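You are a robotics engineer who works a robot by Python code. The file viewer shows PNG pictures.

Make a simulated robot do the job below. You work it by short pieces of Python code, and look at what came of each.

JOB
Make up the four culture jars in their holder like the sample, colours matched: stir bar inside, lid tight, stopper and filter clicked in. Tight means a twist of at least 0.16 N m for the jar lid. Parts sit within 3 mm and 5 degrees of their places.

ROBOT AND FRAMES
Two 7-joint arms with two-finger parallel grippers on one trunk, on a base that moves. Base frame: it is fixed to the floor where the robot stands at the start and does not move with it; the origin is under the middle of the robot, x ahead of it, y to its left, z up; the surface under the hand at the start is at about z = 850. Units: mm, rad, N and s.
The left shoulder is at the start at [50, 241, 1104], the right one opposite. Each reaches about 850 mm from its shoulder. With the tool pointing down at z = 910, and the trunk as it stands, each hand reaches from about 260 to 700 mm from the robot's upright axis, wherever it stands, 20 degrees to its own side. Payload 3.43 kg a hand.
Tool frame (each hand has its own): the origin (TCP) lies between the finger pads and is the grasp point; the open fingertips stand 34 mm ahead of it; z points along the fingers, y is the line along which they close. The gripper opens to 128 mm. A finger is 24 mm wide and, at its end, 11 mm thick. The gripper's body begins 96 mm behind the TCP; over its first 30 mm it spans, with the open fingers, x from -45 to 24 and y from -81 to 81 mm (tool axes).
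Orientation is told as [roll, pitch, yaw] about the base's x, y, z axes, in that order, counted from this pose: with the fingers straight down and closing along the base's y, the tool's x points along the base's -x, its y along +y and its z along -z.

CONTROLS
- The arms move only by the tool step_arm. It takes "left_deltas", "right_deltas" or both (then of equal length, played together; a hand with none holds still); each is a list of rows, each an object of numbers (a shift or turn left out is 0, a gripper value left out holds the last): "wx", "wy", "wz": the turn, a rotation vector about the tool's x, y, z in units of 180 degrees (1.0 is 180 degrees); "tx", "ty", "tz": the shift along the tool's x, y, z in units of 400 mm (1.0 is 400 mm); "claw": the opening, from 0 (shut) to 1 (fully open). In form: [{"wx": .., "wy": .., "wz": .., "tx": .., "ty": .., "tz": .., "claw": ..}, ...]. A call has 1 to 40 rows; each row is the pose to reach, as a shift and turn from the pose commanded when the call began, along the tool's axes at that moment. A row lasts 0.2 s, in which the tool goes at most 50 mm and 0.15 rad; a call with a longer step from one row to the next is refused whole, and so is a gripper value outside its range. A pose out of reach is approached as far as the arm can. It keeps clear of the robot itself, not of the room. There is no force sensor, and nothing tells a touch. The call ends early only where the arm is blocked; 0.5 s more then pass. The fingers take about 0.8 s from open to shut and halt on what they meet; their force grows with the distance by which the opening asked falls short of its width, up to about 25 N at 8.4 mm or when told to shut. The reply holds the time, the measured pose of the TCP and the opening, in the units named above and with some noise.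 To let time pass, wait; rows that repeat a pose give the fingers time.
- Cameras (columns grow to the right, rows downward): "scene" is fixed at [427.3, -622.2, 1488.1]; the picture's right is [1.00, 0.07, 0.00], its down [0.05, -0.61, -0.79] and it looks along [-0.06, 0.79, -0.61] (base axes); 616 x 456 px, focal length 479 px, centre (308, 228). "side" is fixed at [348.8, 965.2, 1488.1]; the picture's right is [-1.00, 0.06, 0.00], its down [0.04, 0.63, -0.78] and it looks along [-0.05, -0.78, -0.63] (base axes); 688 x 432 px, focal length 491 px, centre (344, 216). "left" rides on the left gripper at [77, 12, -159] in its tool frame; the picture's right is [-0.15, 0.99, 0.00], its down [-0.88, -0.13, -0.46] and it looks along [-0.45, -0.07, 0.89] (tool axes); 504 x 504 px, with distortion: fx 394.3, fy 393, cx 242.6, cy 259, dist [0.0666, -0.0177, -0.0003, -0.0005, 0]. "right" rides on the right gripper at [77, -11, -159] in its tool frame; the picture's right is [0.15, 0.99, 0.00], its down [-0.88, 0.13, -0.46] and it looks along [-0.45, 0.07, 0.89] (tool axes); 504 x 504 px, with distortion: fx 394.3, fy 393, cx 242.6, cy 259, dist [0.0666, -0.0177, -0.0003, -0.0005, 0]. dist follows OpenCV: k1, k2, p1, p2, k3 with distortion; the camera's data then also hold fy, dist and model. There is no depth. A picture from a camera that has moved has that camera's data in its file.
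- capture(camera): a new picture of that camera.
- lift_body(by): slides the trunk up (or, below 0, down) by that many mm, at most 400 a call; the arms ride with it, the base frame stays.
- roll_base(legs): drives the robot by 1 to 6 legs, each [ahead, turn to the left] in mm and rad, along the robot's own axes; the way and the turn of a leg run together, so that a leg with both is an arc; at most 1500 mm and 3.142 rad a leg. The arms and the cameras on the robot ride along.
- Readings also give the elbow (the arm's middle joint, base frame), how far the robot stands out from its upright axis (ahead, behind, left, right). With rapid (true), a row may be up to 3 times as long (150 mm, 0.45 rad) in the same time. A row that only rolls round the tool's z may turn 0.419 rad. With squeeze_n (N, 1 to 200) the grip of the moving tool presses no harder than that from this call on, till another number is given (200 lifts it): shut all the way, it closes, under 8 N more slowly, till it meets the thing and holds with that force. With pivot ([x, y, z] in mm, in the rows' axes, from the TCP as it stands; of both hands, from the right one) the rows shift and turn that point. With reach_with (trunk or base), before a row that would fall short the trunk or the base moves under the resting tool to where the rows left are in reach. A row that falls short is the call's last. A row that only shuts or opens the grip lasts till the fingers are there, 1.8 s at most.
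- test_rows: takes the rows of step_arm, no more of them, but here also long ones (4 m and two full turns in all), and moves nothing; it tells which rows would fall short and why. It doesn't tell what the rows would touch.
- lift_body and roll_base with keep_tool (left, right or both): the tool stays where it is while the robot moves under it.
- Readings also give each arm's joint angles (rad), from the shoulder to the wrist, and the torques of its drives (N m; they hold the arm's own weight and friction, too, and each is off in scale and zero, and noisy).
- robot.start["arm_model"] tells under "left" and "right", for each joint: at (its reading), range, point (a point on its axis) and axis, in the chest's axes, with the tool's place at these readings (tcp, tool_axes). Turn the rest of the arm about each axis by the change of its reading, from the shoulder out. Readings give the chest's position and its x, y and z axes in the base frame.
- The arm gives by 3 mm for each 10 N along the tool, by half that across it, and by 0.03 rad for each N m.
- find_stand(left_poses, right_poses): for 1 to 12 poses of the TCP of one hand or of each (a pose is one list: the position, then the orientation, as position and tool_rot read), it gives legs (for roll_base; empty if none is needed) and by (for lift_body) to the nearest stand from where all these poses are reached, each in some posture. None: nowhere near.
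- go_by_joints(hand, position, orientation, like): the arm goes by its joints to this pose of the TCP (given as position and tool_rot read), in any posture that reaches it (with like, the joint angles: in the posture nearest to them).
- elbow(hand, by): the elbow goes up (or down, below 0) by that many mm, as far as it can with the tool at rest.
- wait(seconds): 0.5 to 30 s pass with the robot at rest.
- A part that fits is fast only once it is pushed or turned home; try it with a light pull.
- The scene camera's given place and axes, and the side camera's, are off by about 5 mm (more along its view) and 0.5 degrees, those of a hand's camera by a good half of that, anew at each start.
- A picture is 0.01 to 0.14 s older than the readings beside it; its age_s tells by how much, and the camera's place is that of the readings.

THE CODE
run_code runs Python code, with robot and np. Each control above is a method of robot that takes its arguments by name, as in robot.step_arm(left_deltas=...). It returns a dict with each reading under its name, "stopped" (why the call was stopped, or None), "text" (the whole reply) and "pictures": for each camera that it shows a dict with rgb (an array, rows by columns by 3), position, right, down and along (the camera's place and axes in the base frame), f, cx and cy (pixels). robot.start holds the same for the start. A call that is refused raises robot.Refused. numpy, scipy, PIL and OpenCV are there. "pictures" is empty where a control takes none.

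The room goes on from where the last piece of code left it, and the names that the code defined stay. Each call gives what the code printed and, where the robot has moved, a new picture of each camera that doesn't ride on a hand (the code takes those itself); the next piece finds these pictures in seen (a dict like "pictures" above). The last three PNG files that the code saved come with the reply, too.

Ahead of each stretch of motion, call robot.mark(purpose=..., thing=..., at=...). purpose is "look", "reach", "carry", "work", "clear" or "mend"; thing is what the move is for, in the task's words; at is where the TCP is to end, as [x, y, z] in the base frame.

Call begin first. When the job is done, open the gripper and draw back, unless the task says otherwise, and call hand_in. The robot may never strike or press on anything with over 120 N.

Request:
begin()

```text
The code runs in /workdir/runs/start0.
clock: 0.0
left_position: [492.8, 291.0, 1120.8]
left_tool_rot: [0.0, -0.001, 0.001]
left_opening: 127.8
left_joint angles: [2.084, 0.73, -1.56, 1.286, -1.283, 2.011, -2.517]
left_joint torques: [12.88, -2.62, 6.17, -0.75, 0.03, 0.05, -0.01]
left_elbow: [264.6, 432.9, 1223.4]
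right_position: [422.6, -124.1, 1182.1]
right_tool_rot: [0.002, -0.002, -0.001]
right_opening: 128.0
right_joint angles: [2.218, 0.428, -1.487, 1.353, -1.026, 2.011, -2.065]
right_joint torques: [13.02, 0.18, 4.59, -3.26, 0.1, -0.02, 0.12]
right_elbow: [281.6, -352.3, 1280.3]
trunk travel left (down, up): [-275.0, 126.0]
robot x, y, heading: [1.1, -3.1, 0.002]
stands out: [540.0, 280.0, 494.0, 416.0]
chest position: [-1.7, -0.7, 1103.9]
chest axes: [[1.0, 0.0, 0.0], [0.0, 1.0, 0.0], [0.0, 0.0, 1.0]]
at 0 s; pictures: scene, side
```

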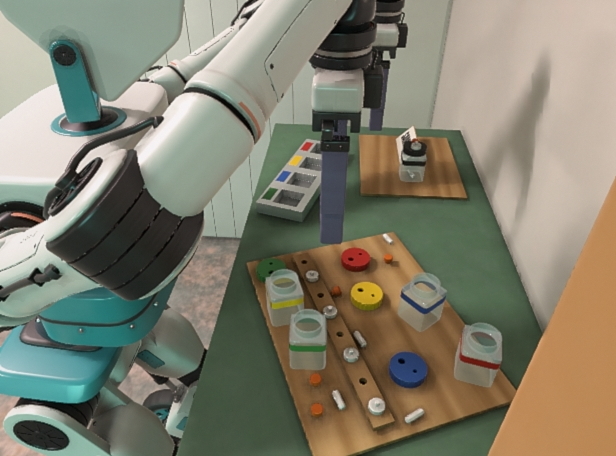

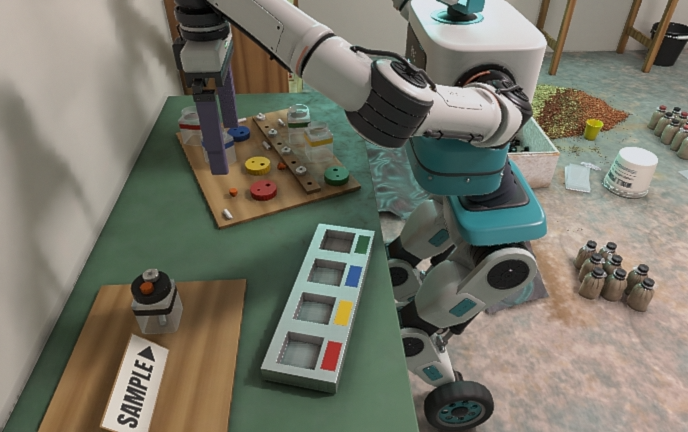

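```python
import numpy as np, cv2, json
from PIL import Image
print(robot.start.keys())
print(robot.start['arm_model'])
P={}
for c in ['scene','side','left','right']:
    r=robot.capture(camera=c)
    p=r['pictures'][c]; P[c]=p
    print(c,{k:v for k,v in p.items() if k!='rgb'})
print(r.keys()); print(r['text'])
def up(a,s): return cv2.resize(a,None,fx=s,fy=s,interpolation=cv2.INTER_CUBIC)
Image.fromarray(up(np.hstack([P['left']['rgb'],P['right']['rgb']]),1.8)).save('h.png')
Image.fromarray(up(P['scene']['rgb'][110:456,220:540],4)).save('a.png')
Image.fromarray(up(P['side']['rgb'][90:432,40:400],4)).save('b.png')
```

```text
dict_keys(['stopped', 'text', 'clock', 'left_position', 'left_tool_rot', 'left_opening', 'left_joint angles', 'left_joint torques', 'left_elbow', 'right_position', 'right_tool_rot', 'right_opening', 'right_joint angles', 'right_joint torques', 'right_elbow', 'trunk travel left (down, up)', 'robot x, y, heading', 'stands out', 'chest position', 'chest axes', 'pictures', 'arm_model'])
{'left': {'at': [2.08357, 0.73007, -1.55998, 1.28718, -1.28282, 2.00992, -2.51659], 'range': [[-1.15192, 2.96706], [-0.40143, 2.56563], [-2.56563, 2.56563], [0.03491, 2.51327], [-2.86234, 2.86234], [-2.00713, 2.00713], [-3.00197, 3.00197]], 'point': [[50.0, 176.7, 0.0], [50.0, 241.1, 0.0], [110.4, 303.2, 34.0], [262.8, 433.0, 120.1], [342.6, 399.2, 166.0], [492.4, 291.4, 252.8], [492.4, 291.3, 197.8]], 'axis': [[0.0, -1.0, 0.0], [-0.4906, 0.0, 0.8714], [-0.6493, -0.6669, -0.3656], [0.4968, -0.0081, -0.8678], [-0.7345, 0.5287, -0.4254], [0.5843, 0.8116, -0.0002], [-0.0001, 0.0003, 1.0]], 'slides': [False, False, False, False, False, False, False], 'tcp': [492.4, 291.3, 16.8], 'tool_axes': [[-1.0, -0.001, -0.0001], [-0.001, 1.0, -0.0003], [0.0001, -0.0003, -1.0]]}, 'right':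 {'at': [2.21901, 0.42673, -1.48754, 1.35298, -1.0266, 2.00992, -2.0649], 'range': [[-1.15192, 2.96706], [-0.40143, 2.56563], [-2.56563, 2.56563], [0.03491, 2.51327], [-2.86234, 2.86234], [-2.00713, 2.00713], [-3.00197, 3.00197]], 'point': [[50.0, -176.8, 0.0], [50.0, -241.2, 0.0], [117.5, -279.6, 51.1], [280.5, -351.3, 176.7], [334.7, -286.9, 227.0], [422.2, -124.4, 314.0], [422.2, -124.4, 259.0]], 'axis': [[0.0, -1.0, 0.0], [0.6037, 0.0, -0.7972], [0.7257, -0.4139, 0.5496], [-0.6291, -0.0757, 0.7736], [0.4289, 0.7963, 0.4266], [-0.8804, 0.4743, -0.0003], [0.001, 0.0012, -1.0]], 'slides': [False, False, False, False, False, False, False], 'tcp': [422.4, -124.2, 78.0], 'tool_axes': [[-1.0, 0.0, -0.001], [0.0, 1.0, 0.0012], [0.001, 0.0012, -1.0]]}}
scene {'position': array([ 427.3, -622.2, 1488.1]), 'right': array([0.9972, 0.0745, 0.    ]), 'down': array([ 0.0457, -0.6114, -0.79  ]), 'along': array([-0.0589,  0.7878, -0.6131]), 'f': 479.3, 'cx': 308.0, 'cy': 228.0, 'age_s': 0.097}
side {'position': array([ 348.8,  965.2, 1488.1]), 'right': array([-0.998 ,  0.0631,  0.    ]), 'down': array([ 0.0396,  0.6257, -0.779 ]), 'along': array([-0.0492, -0.7775, -0.627 ]), 'f': 491.2, 'cx': 344.0, 'cy': 216.0, 'age_s': 0.108}
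left {'position': array([ 414.7,  301.6, 1279.4]), 'right': array([ 0.145 ,  0.9895, -0.0011]), 'down': array([ 0.8815, -0.1287,  0.4544]), 'along': array([ 0.4494, -0.0669, -0.8908]), 'f': 394.3, 'cx': 242.6, 'cy': 259.0, 'fy': 393.0, 'dist': array([ 0.0666, -0.0177, -0.0003, -0.0005,  0.    ]), 'model': 'radial', 'age_s': 0.037}
right {'position': array([ 344.2, -134.6, 1341.4]), 'right': array([-1.459e-01,  9.893e-01,  6.000e-04]), 'down': array([0.8805, 0.1295, 0.4561]), 'along': array([ 0.4511,  0.067 , -0.89  ]), 'f': 394.3, 'cx': 242.6, 'cy': 259.0, 'fy': 393.0, 'dist': array([ 0.0666, -0.0177, -0.0003, -0.0005,  0.    ]), 'model': 'radial', 'age_s': 0.024}
dict_keys(['stopped', 'text', 'taken', 'pictures'])
taken
at 0 s; pictures: h.png, a.png, b.png
```

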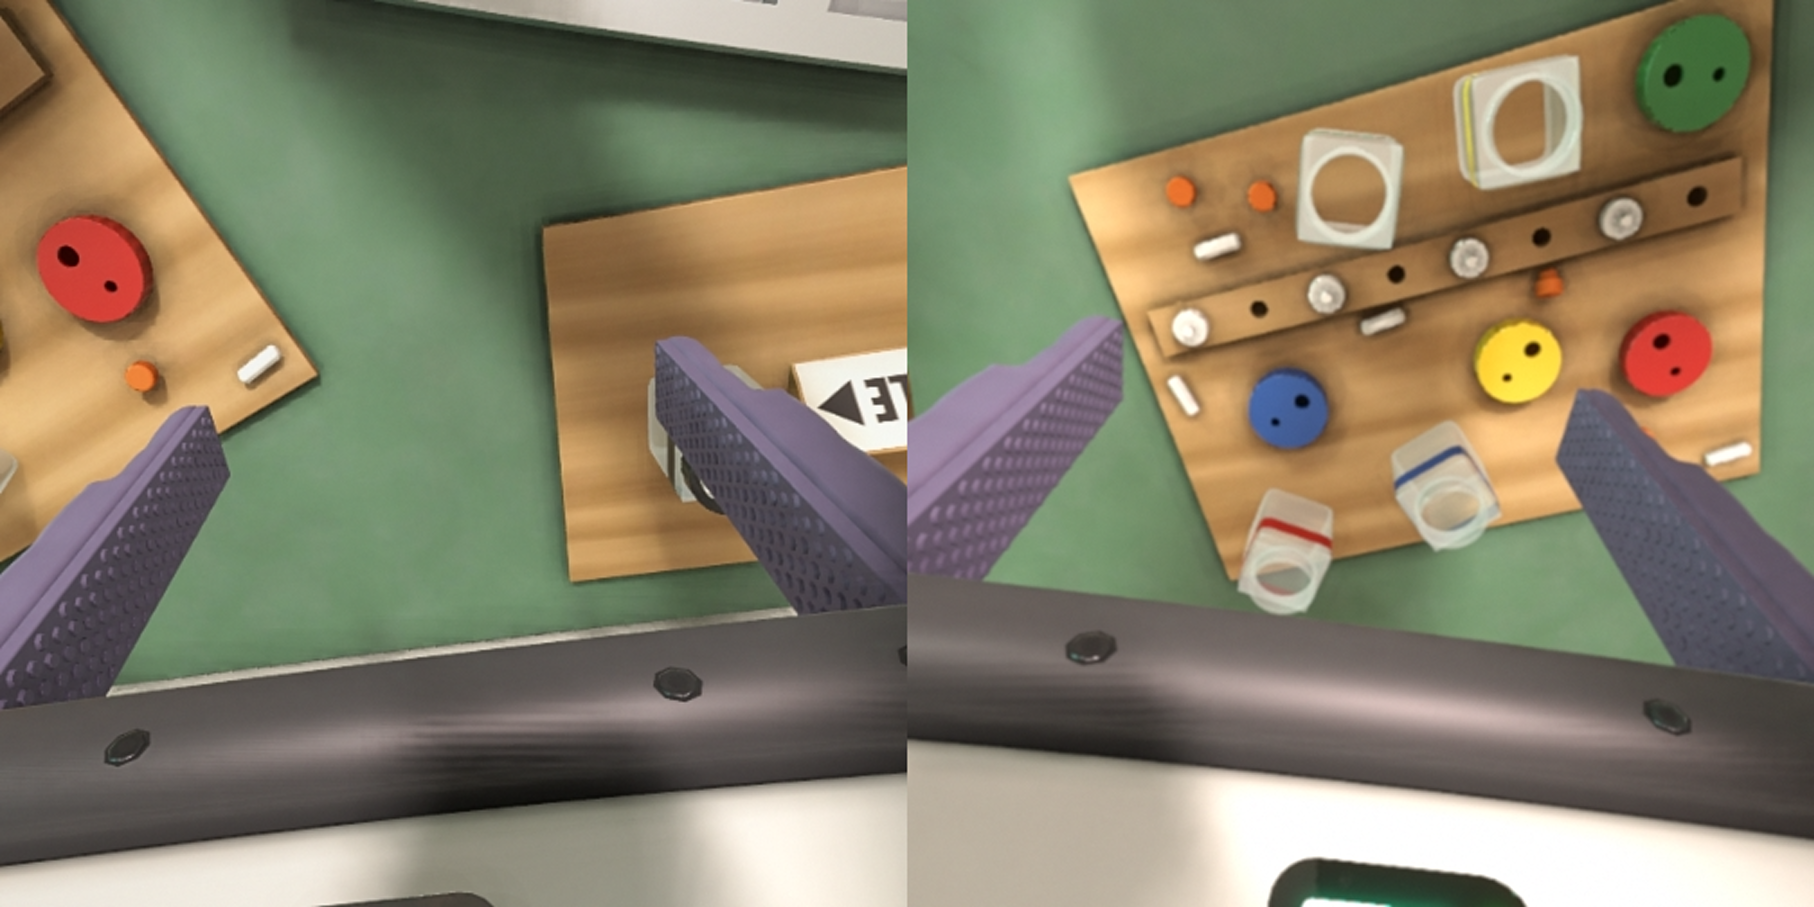

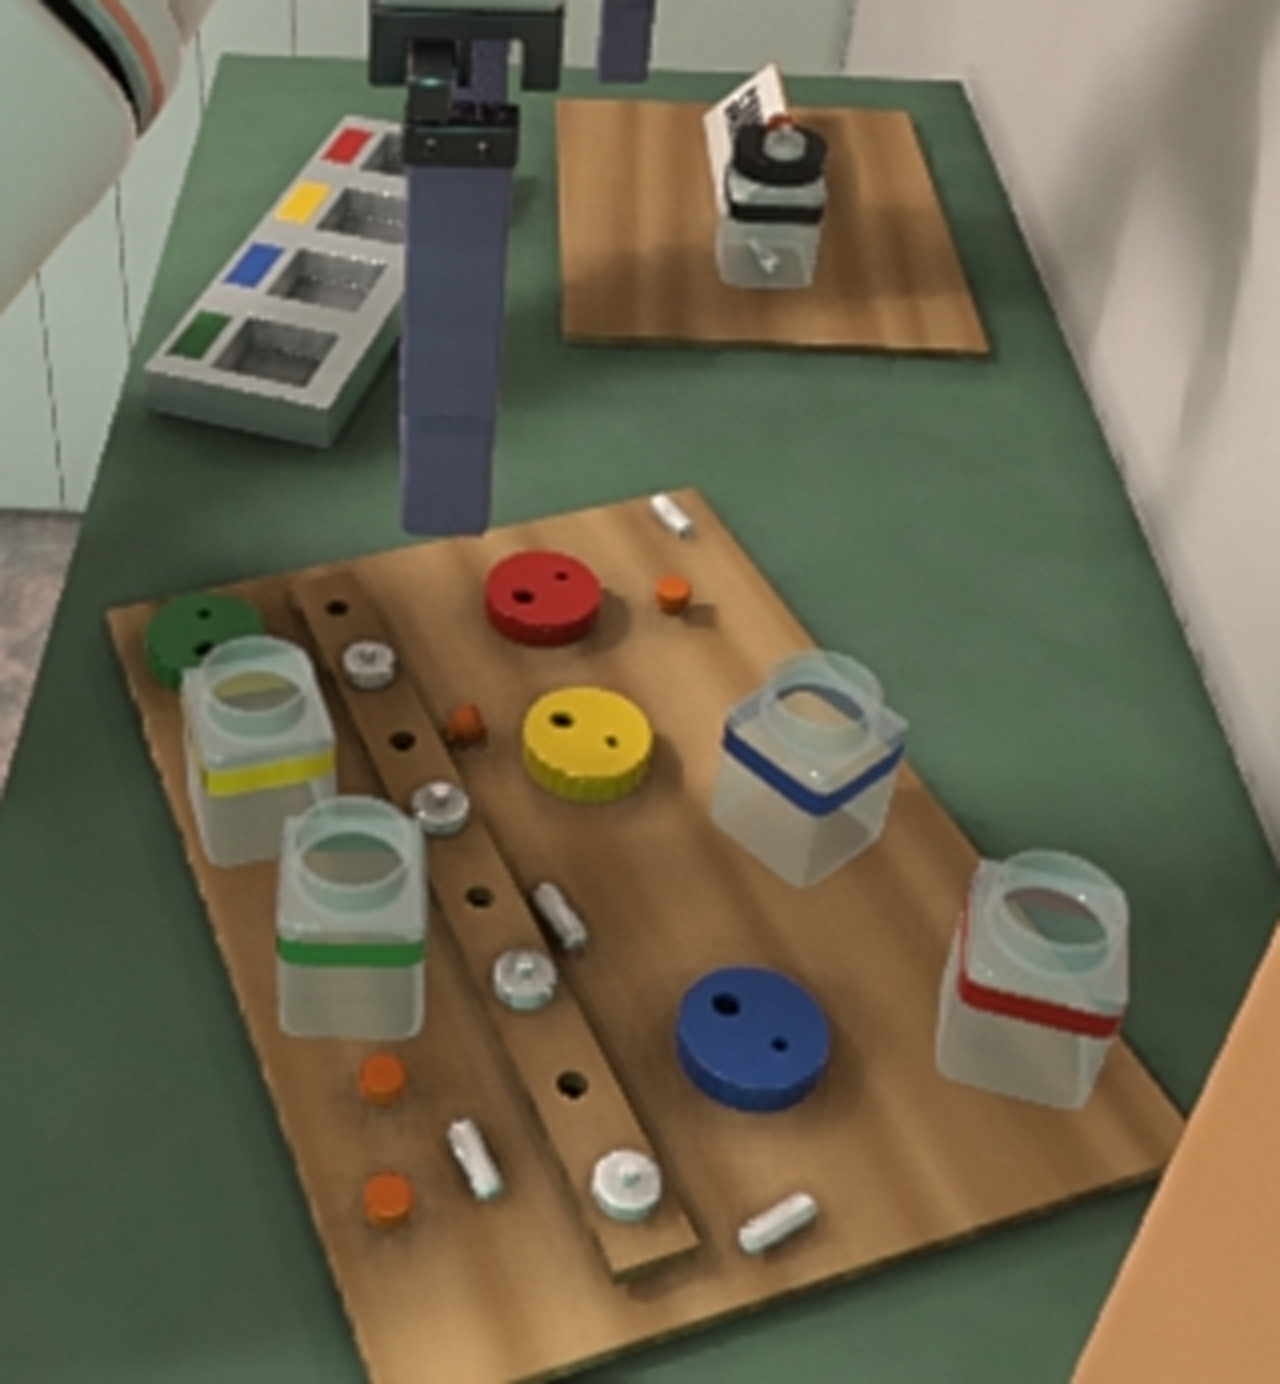

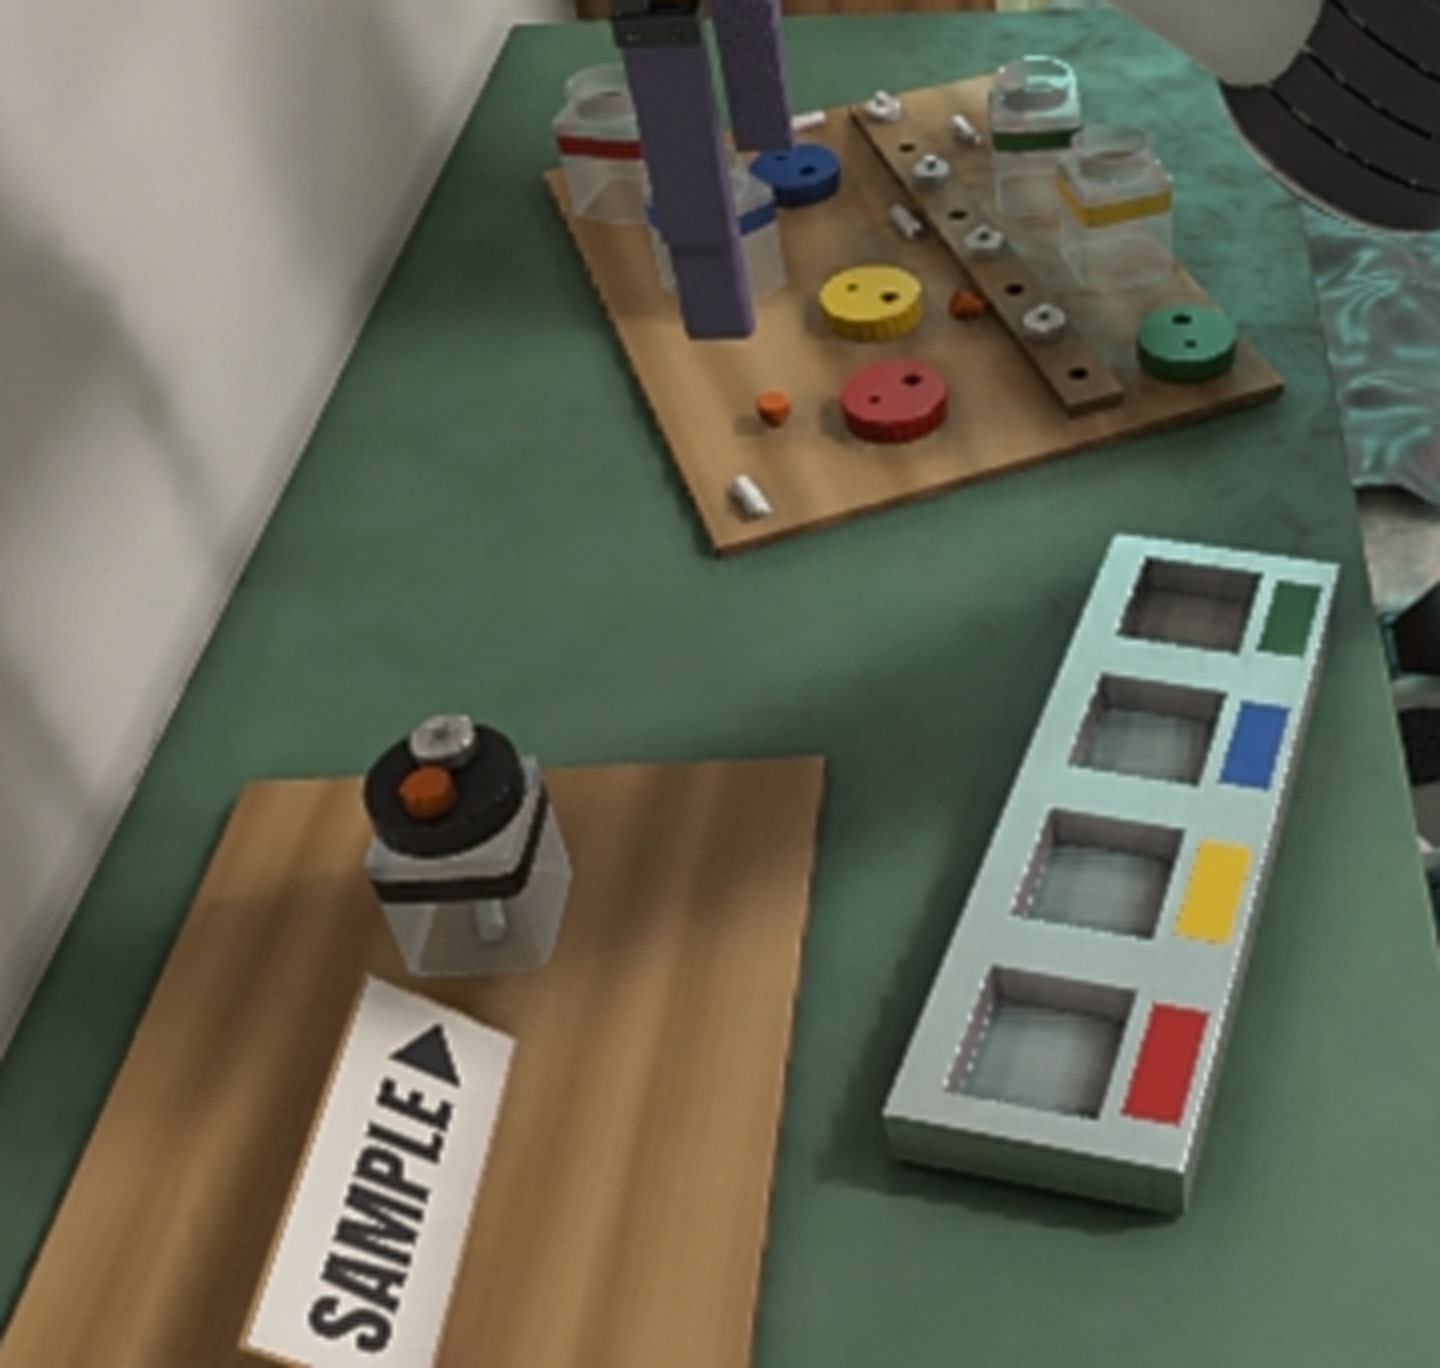

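```python
import time
from scipy.spatial.transform import Rotation as Rot
from scipy.optimize import least_squares
np.set_printoptions(precision=2,suppress=True,linewidth=160)
def cap(c,n=1):
    ps=[robot.capture(camera=c)['pictures'][c] for i in range(n)]
    p=dict(ps[-1]); p['rgb']=np.mean([q['rgb'].astype(float) for q in ps],0).round().astype(np.uint8)
    for k in ['position','right','down','along']:
        p[k]=np.mean([q[k] for q in ps],0)
    p['name']=c
    return p
def camR(p):
    M=np.array([p['right'],p['down'],p['along']]).T
    u,s,vt=np.linalg.svd(M); return u@vt
def Kd(p):
    return np.array([[p['f'],0,p['cx']],[0,p.get('fy',p['f']),p['cy']],[0,0,1.]]),np.array(p.get('dist',np.zeros(5)),float)
def proj(p,X):
    X=np.atleast_2d(np.array(X,float)); c=(X-p['position'])@camR(p)
    K,d=Kd(p); x=c[:,0]/c[:,2]; y=c[:,1]/c[:,2]; r2=x*x+y*y
    k=1+d[0]*r2+d[1]*r2*r2
    xd=x*k+2*d[2]*x*y+d[3]*(r2+2*x*x); yd=y*k+d[2]*(r2+2*y*y)+2*d[3]*x*y
    return np.c_[K[0,0]*xd+K[0,2],K[1,1]*yd+K[1,2]]
def ray(p,uv):
    K,d=Kd(p); n=cv2.undistortPoints(np.array(uv,float).reshape(-1,1,2),K,d).reshape(-1,2)
    v=np.c_[n,np.ones(len(n))]@camR(p).T
    return v/np.linalg.norm(v,axis=1)[:,None]
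def onz(p,uv,z):
    v=ray(p,uv); t=(z-p['position'][2])/v[:,2]
    o=p['position']+v*t[:,None]
    return o[0] if np.ndim(uv)==1 else o
def tri(*obs):
    A=np.zeros((3,3)); b=np.zeros(3)
    for p,uv in obs:
        v=ray(p,uv)[0]; M=np.eye(3)-np.outer(v,v); A+=M; b+=M@p['position']
    X=np.linalg.solve(A,b)
    return X,[np.round(proj(p,X)[0]-uv,1) for p,uv in obs]
def crop(p,x0,y0,x1,y1,s,pts=None,grid=10,lines=None,gain=1.0):
    im=p['rgb'][y0:y1,x0:x1].astype(float)*gain
    im=up(np.clip(im,0,255).astype(np.uint8),s).copy()
    f=lambda u,v:(int(round((u-x0+.5)*s-.5)),int(round((v-y0+.5)*s-.5)))
    if grid:
        for u in range((x0//grid+1)*grid,x1,grid):
            a=f(u,y0)[0]; cv2.line(im,(a,0),(a,8),(255,255,0),1); cv2.putText(im,str(u),(a-12,20),0,.4,(255,255,0),1)
        for v in range((y0//grid+1)*grid,y1,grid):
            a=f(x0,v)[1]; cv2.line(im,(0,a),(8,a),(255,255,0),1); cv2.putText(im,str(v),(10,a+4),0,.4,(255,255,0),1)
    if pts is not None:
        for u,v in pts: cv2.circle(im,f(u,v),2,(255,0,255),-1)
    if lines is not None:
        for L in lines: cv2.polylines(im,[np.array([f(u,v) for u,v in L],np.int32)],False,(255,0,255),1,cv2.LINE_AA)
    return im
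def save(n,im): Image.fromarray(im).save(n)
t=time.time()
P0={c:cap(c,6) for c in ['scene','side','left','right']}
print(time.time()-t)
save('a.png',crop(P0['right'],80,0,504,350,4,grid=20))
save('b.png',crop(P0['side'],120,255,200,345,12))
save('c.png',crop(P0['scene'],385,125,440,190,16))
```

```text
10.975977182388306
at 0 s; pictures: a.png, b.png, c.png
```

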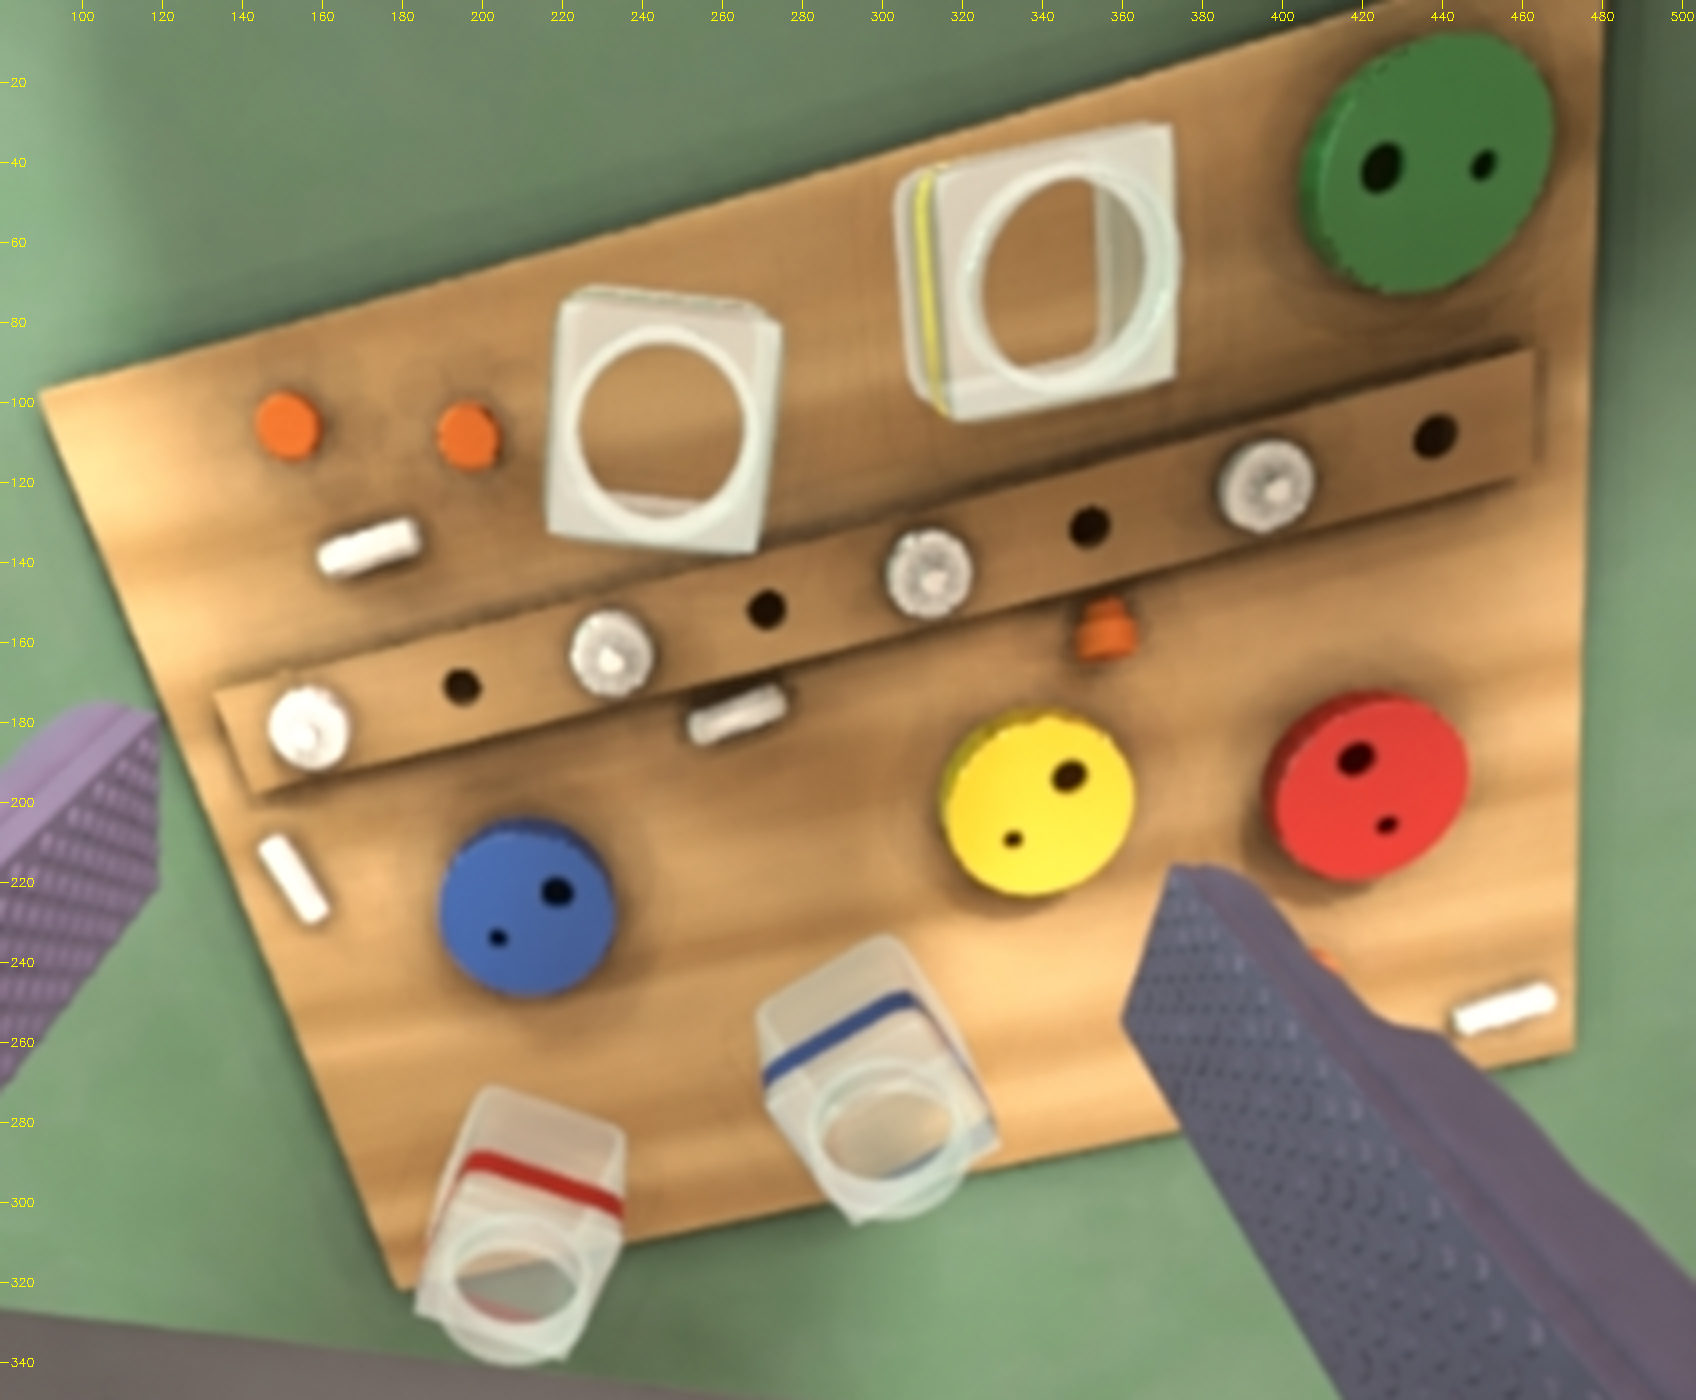

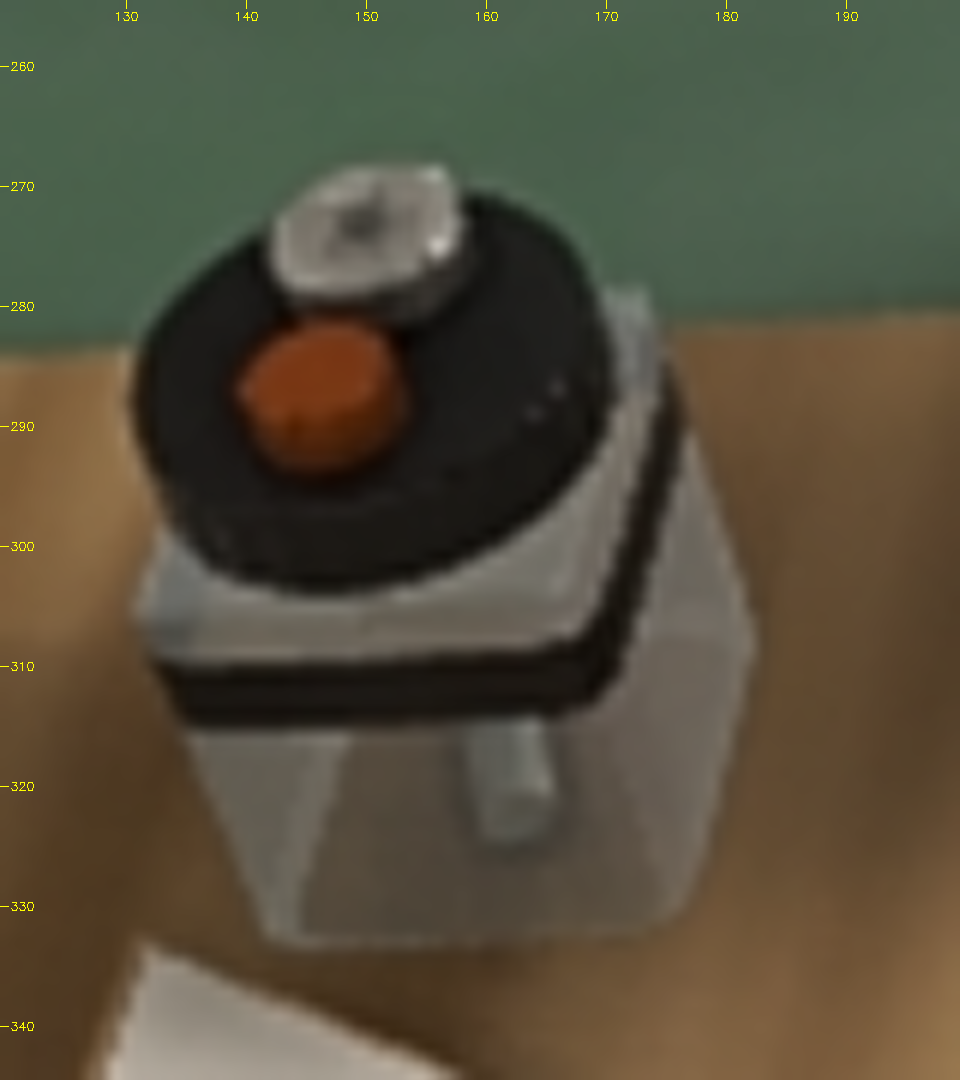

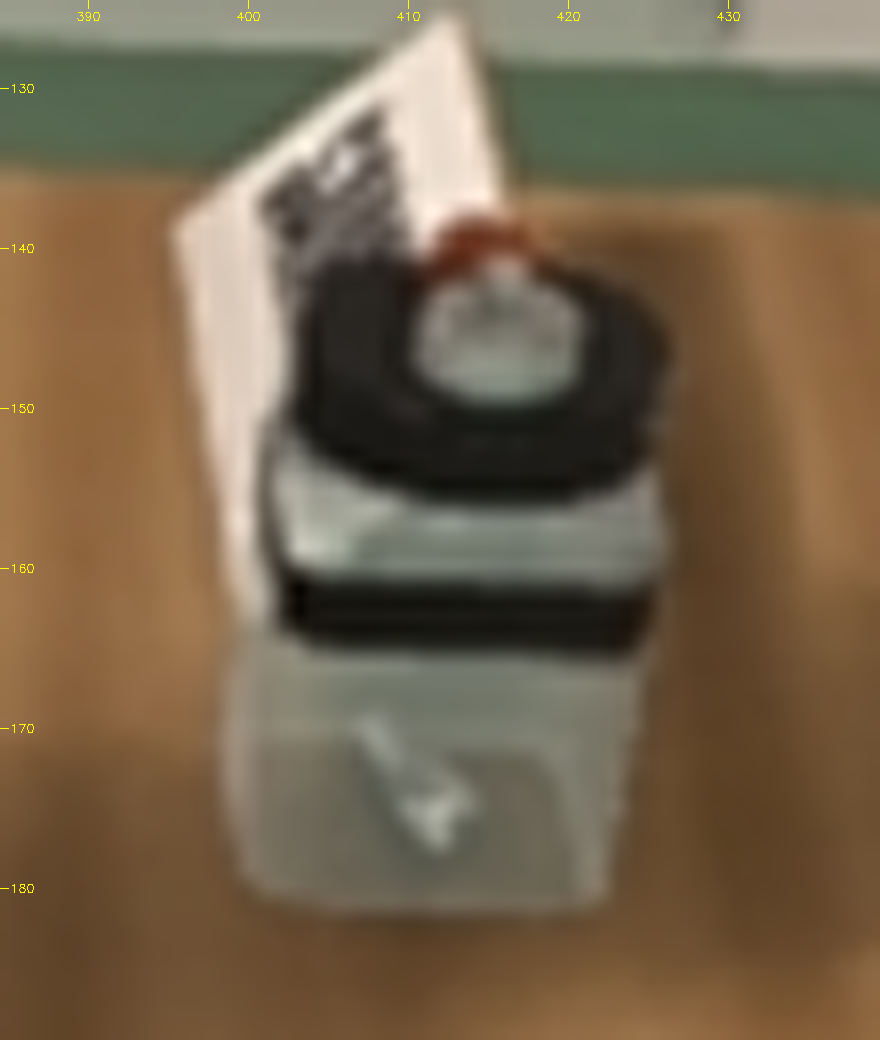

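```python
save('a.png',crop(P0['scene'],240,225,420,345,9))
save('b.png',crop(P0['scene'],280,330,440,440,10))
save('c.png',crop(P0['side'],200,95,370,235,9))
```

```text
at 0 s; pictures: a.png, b.png, c.png
```

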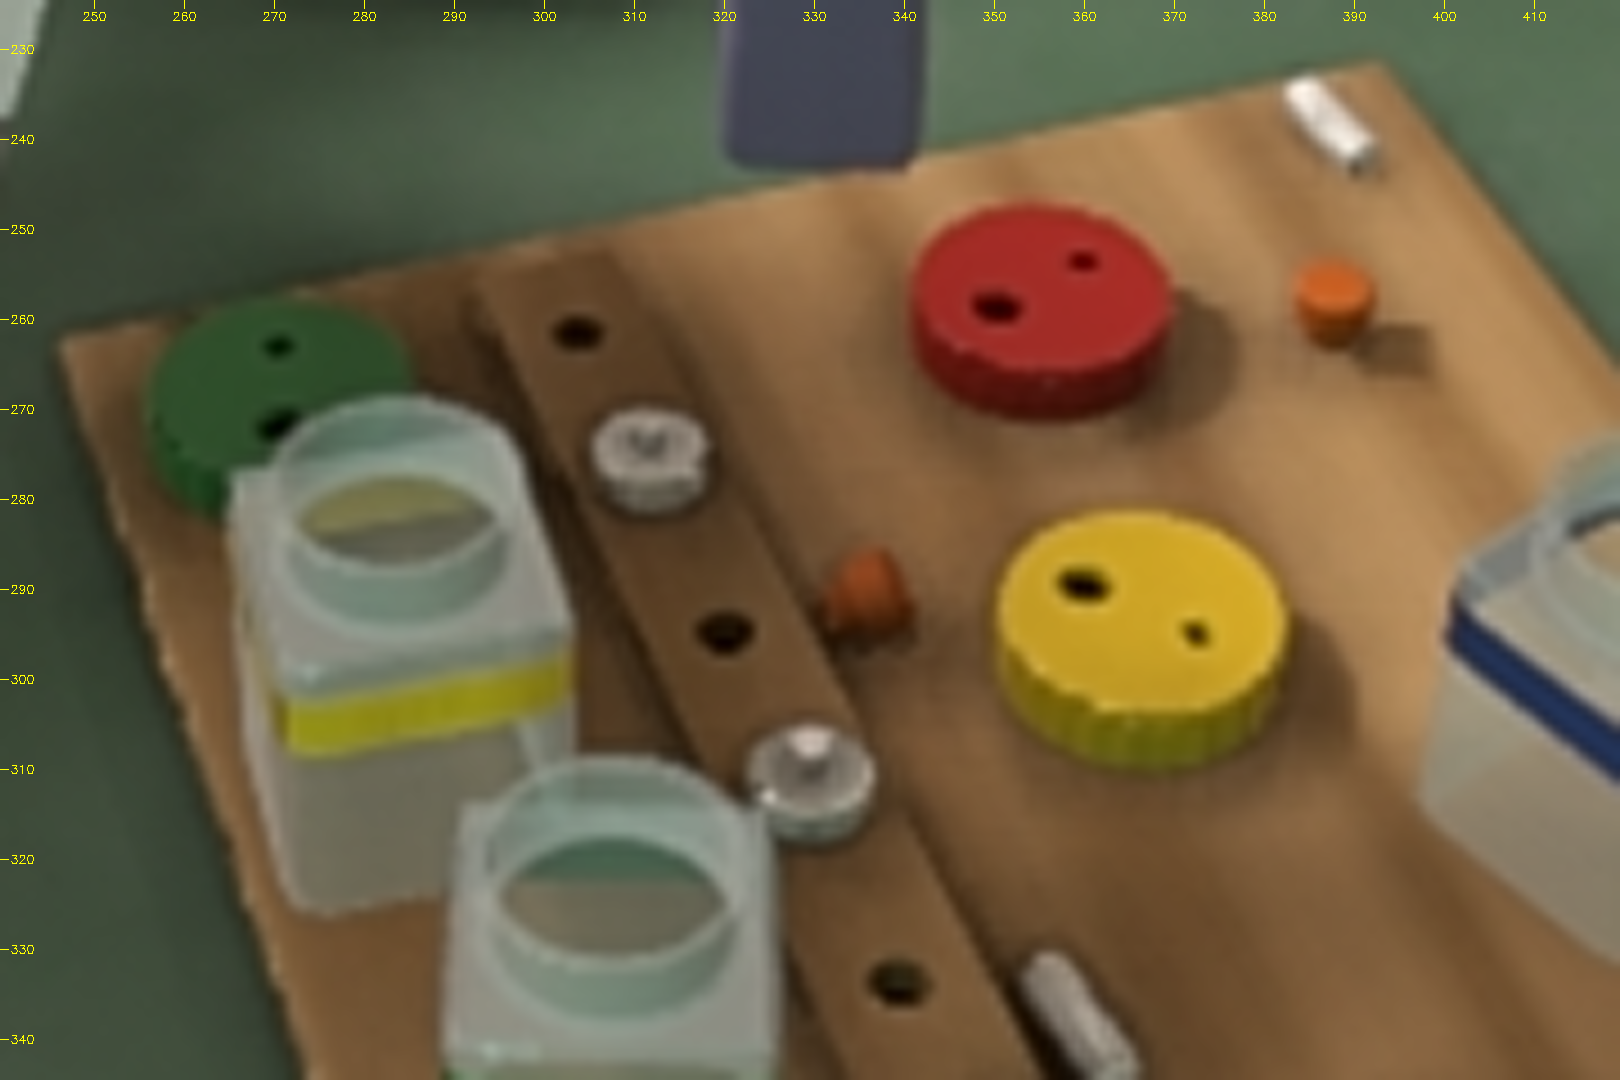

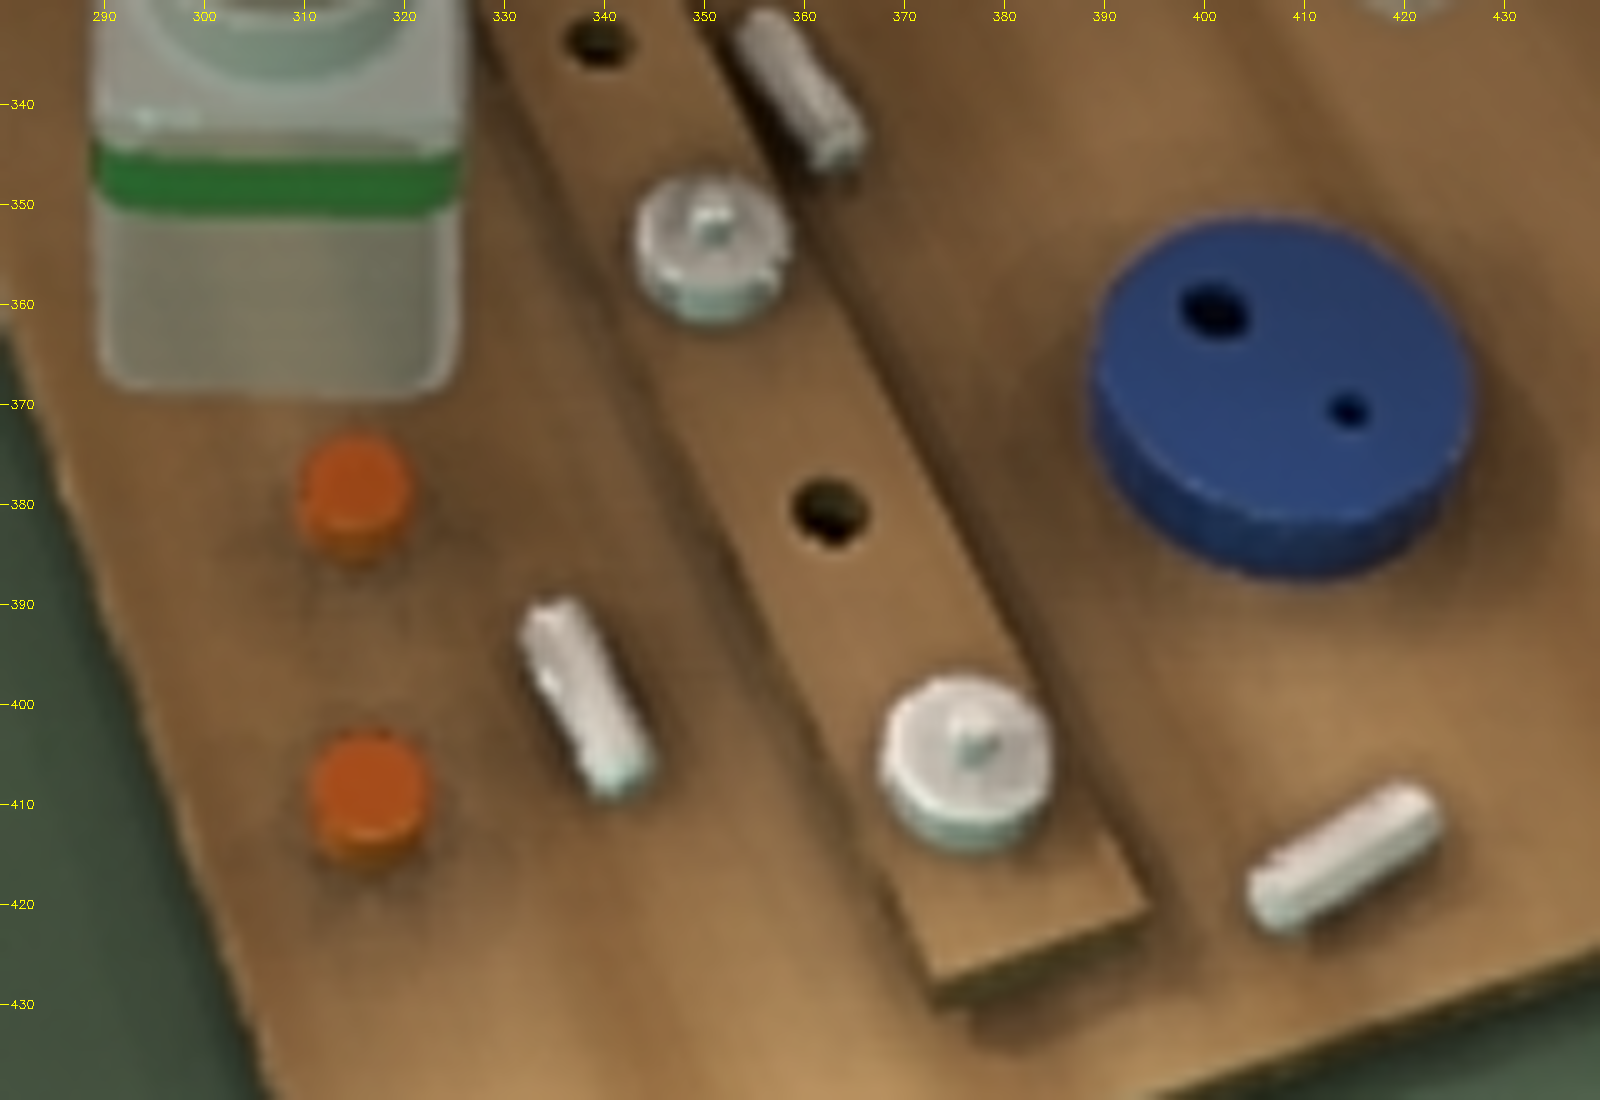

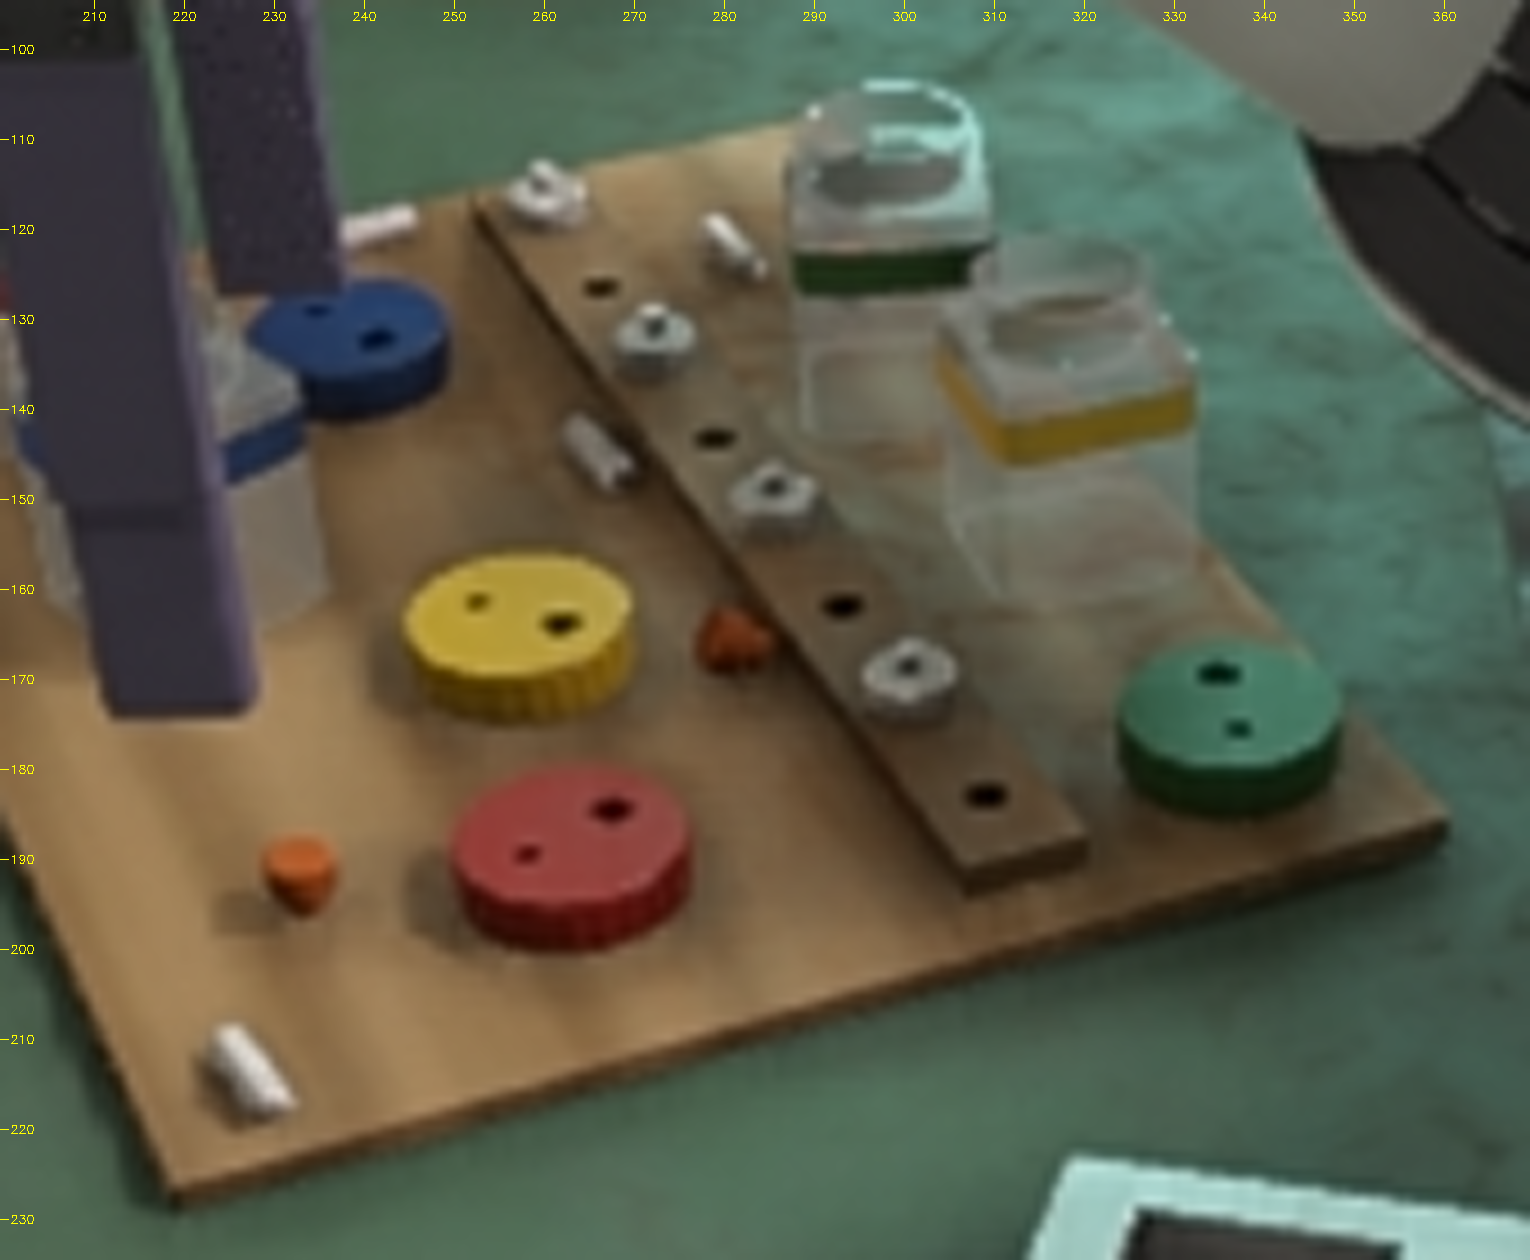

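```python
save('a.png',crop(P0['left'],0,90,190,260,8))
save('b.png',crop(P0['side'],250,210,390,400,8))
save('c.png',crop(P0['scene'],245,125,335,230,12))
```

```text
at 0 s; pictures: a.png, b.png, c.png
```

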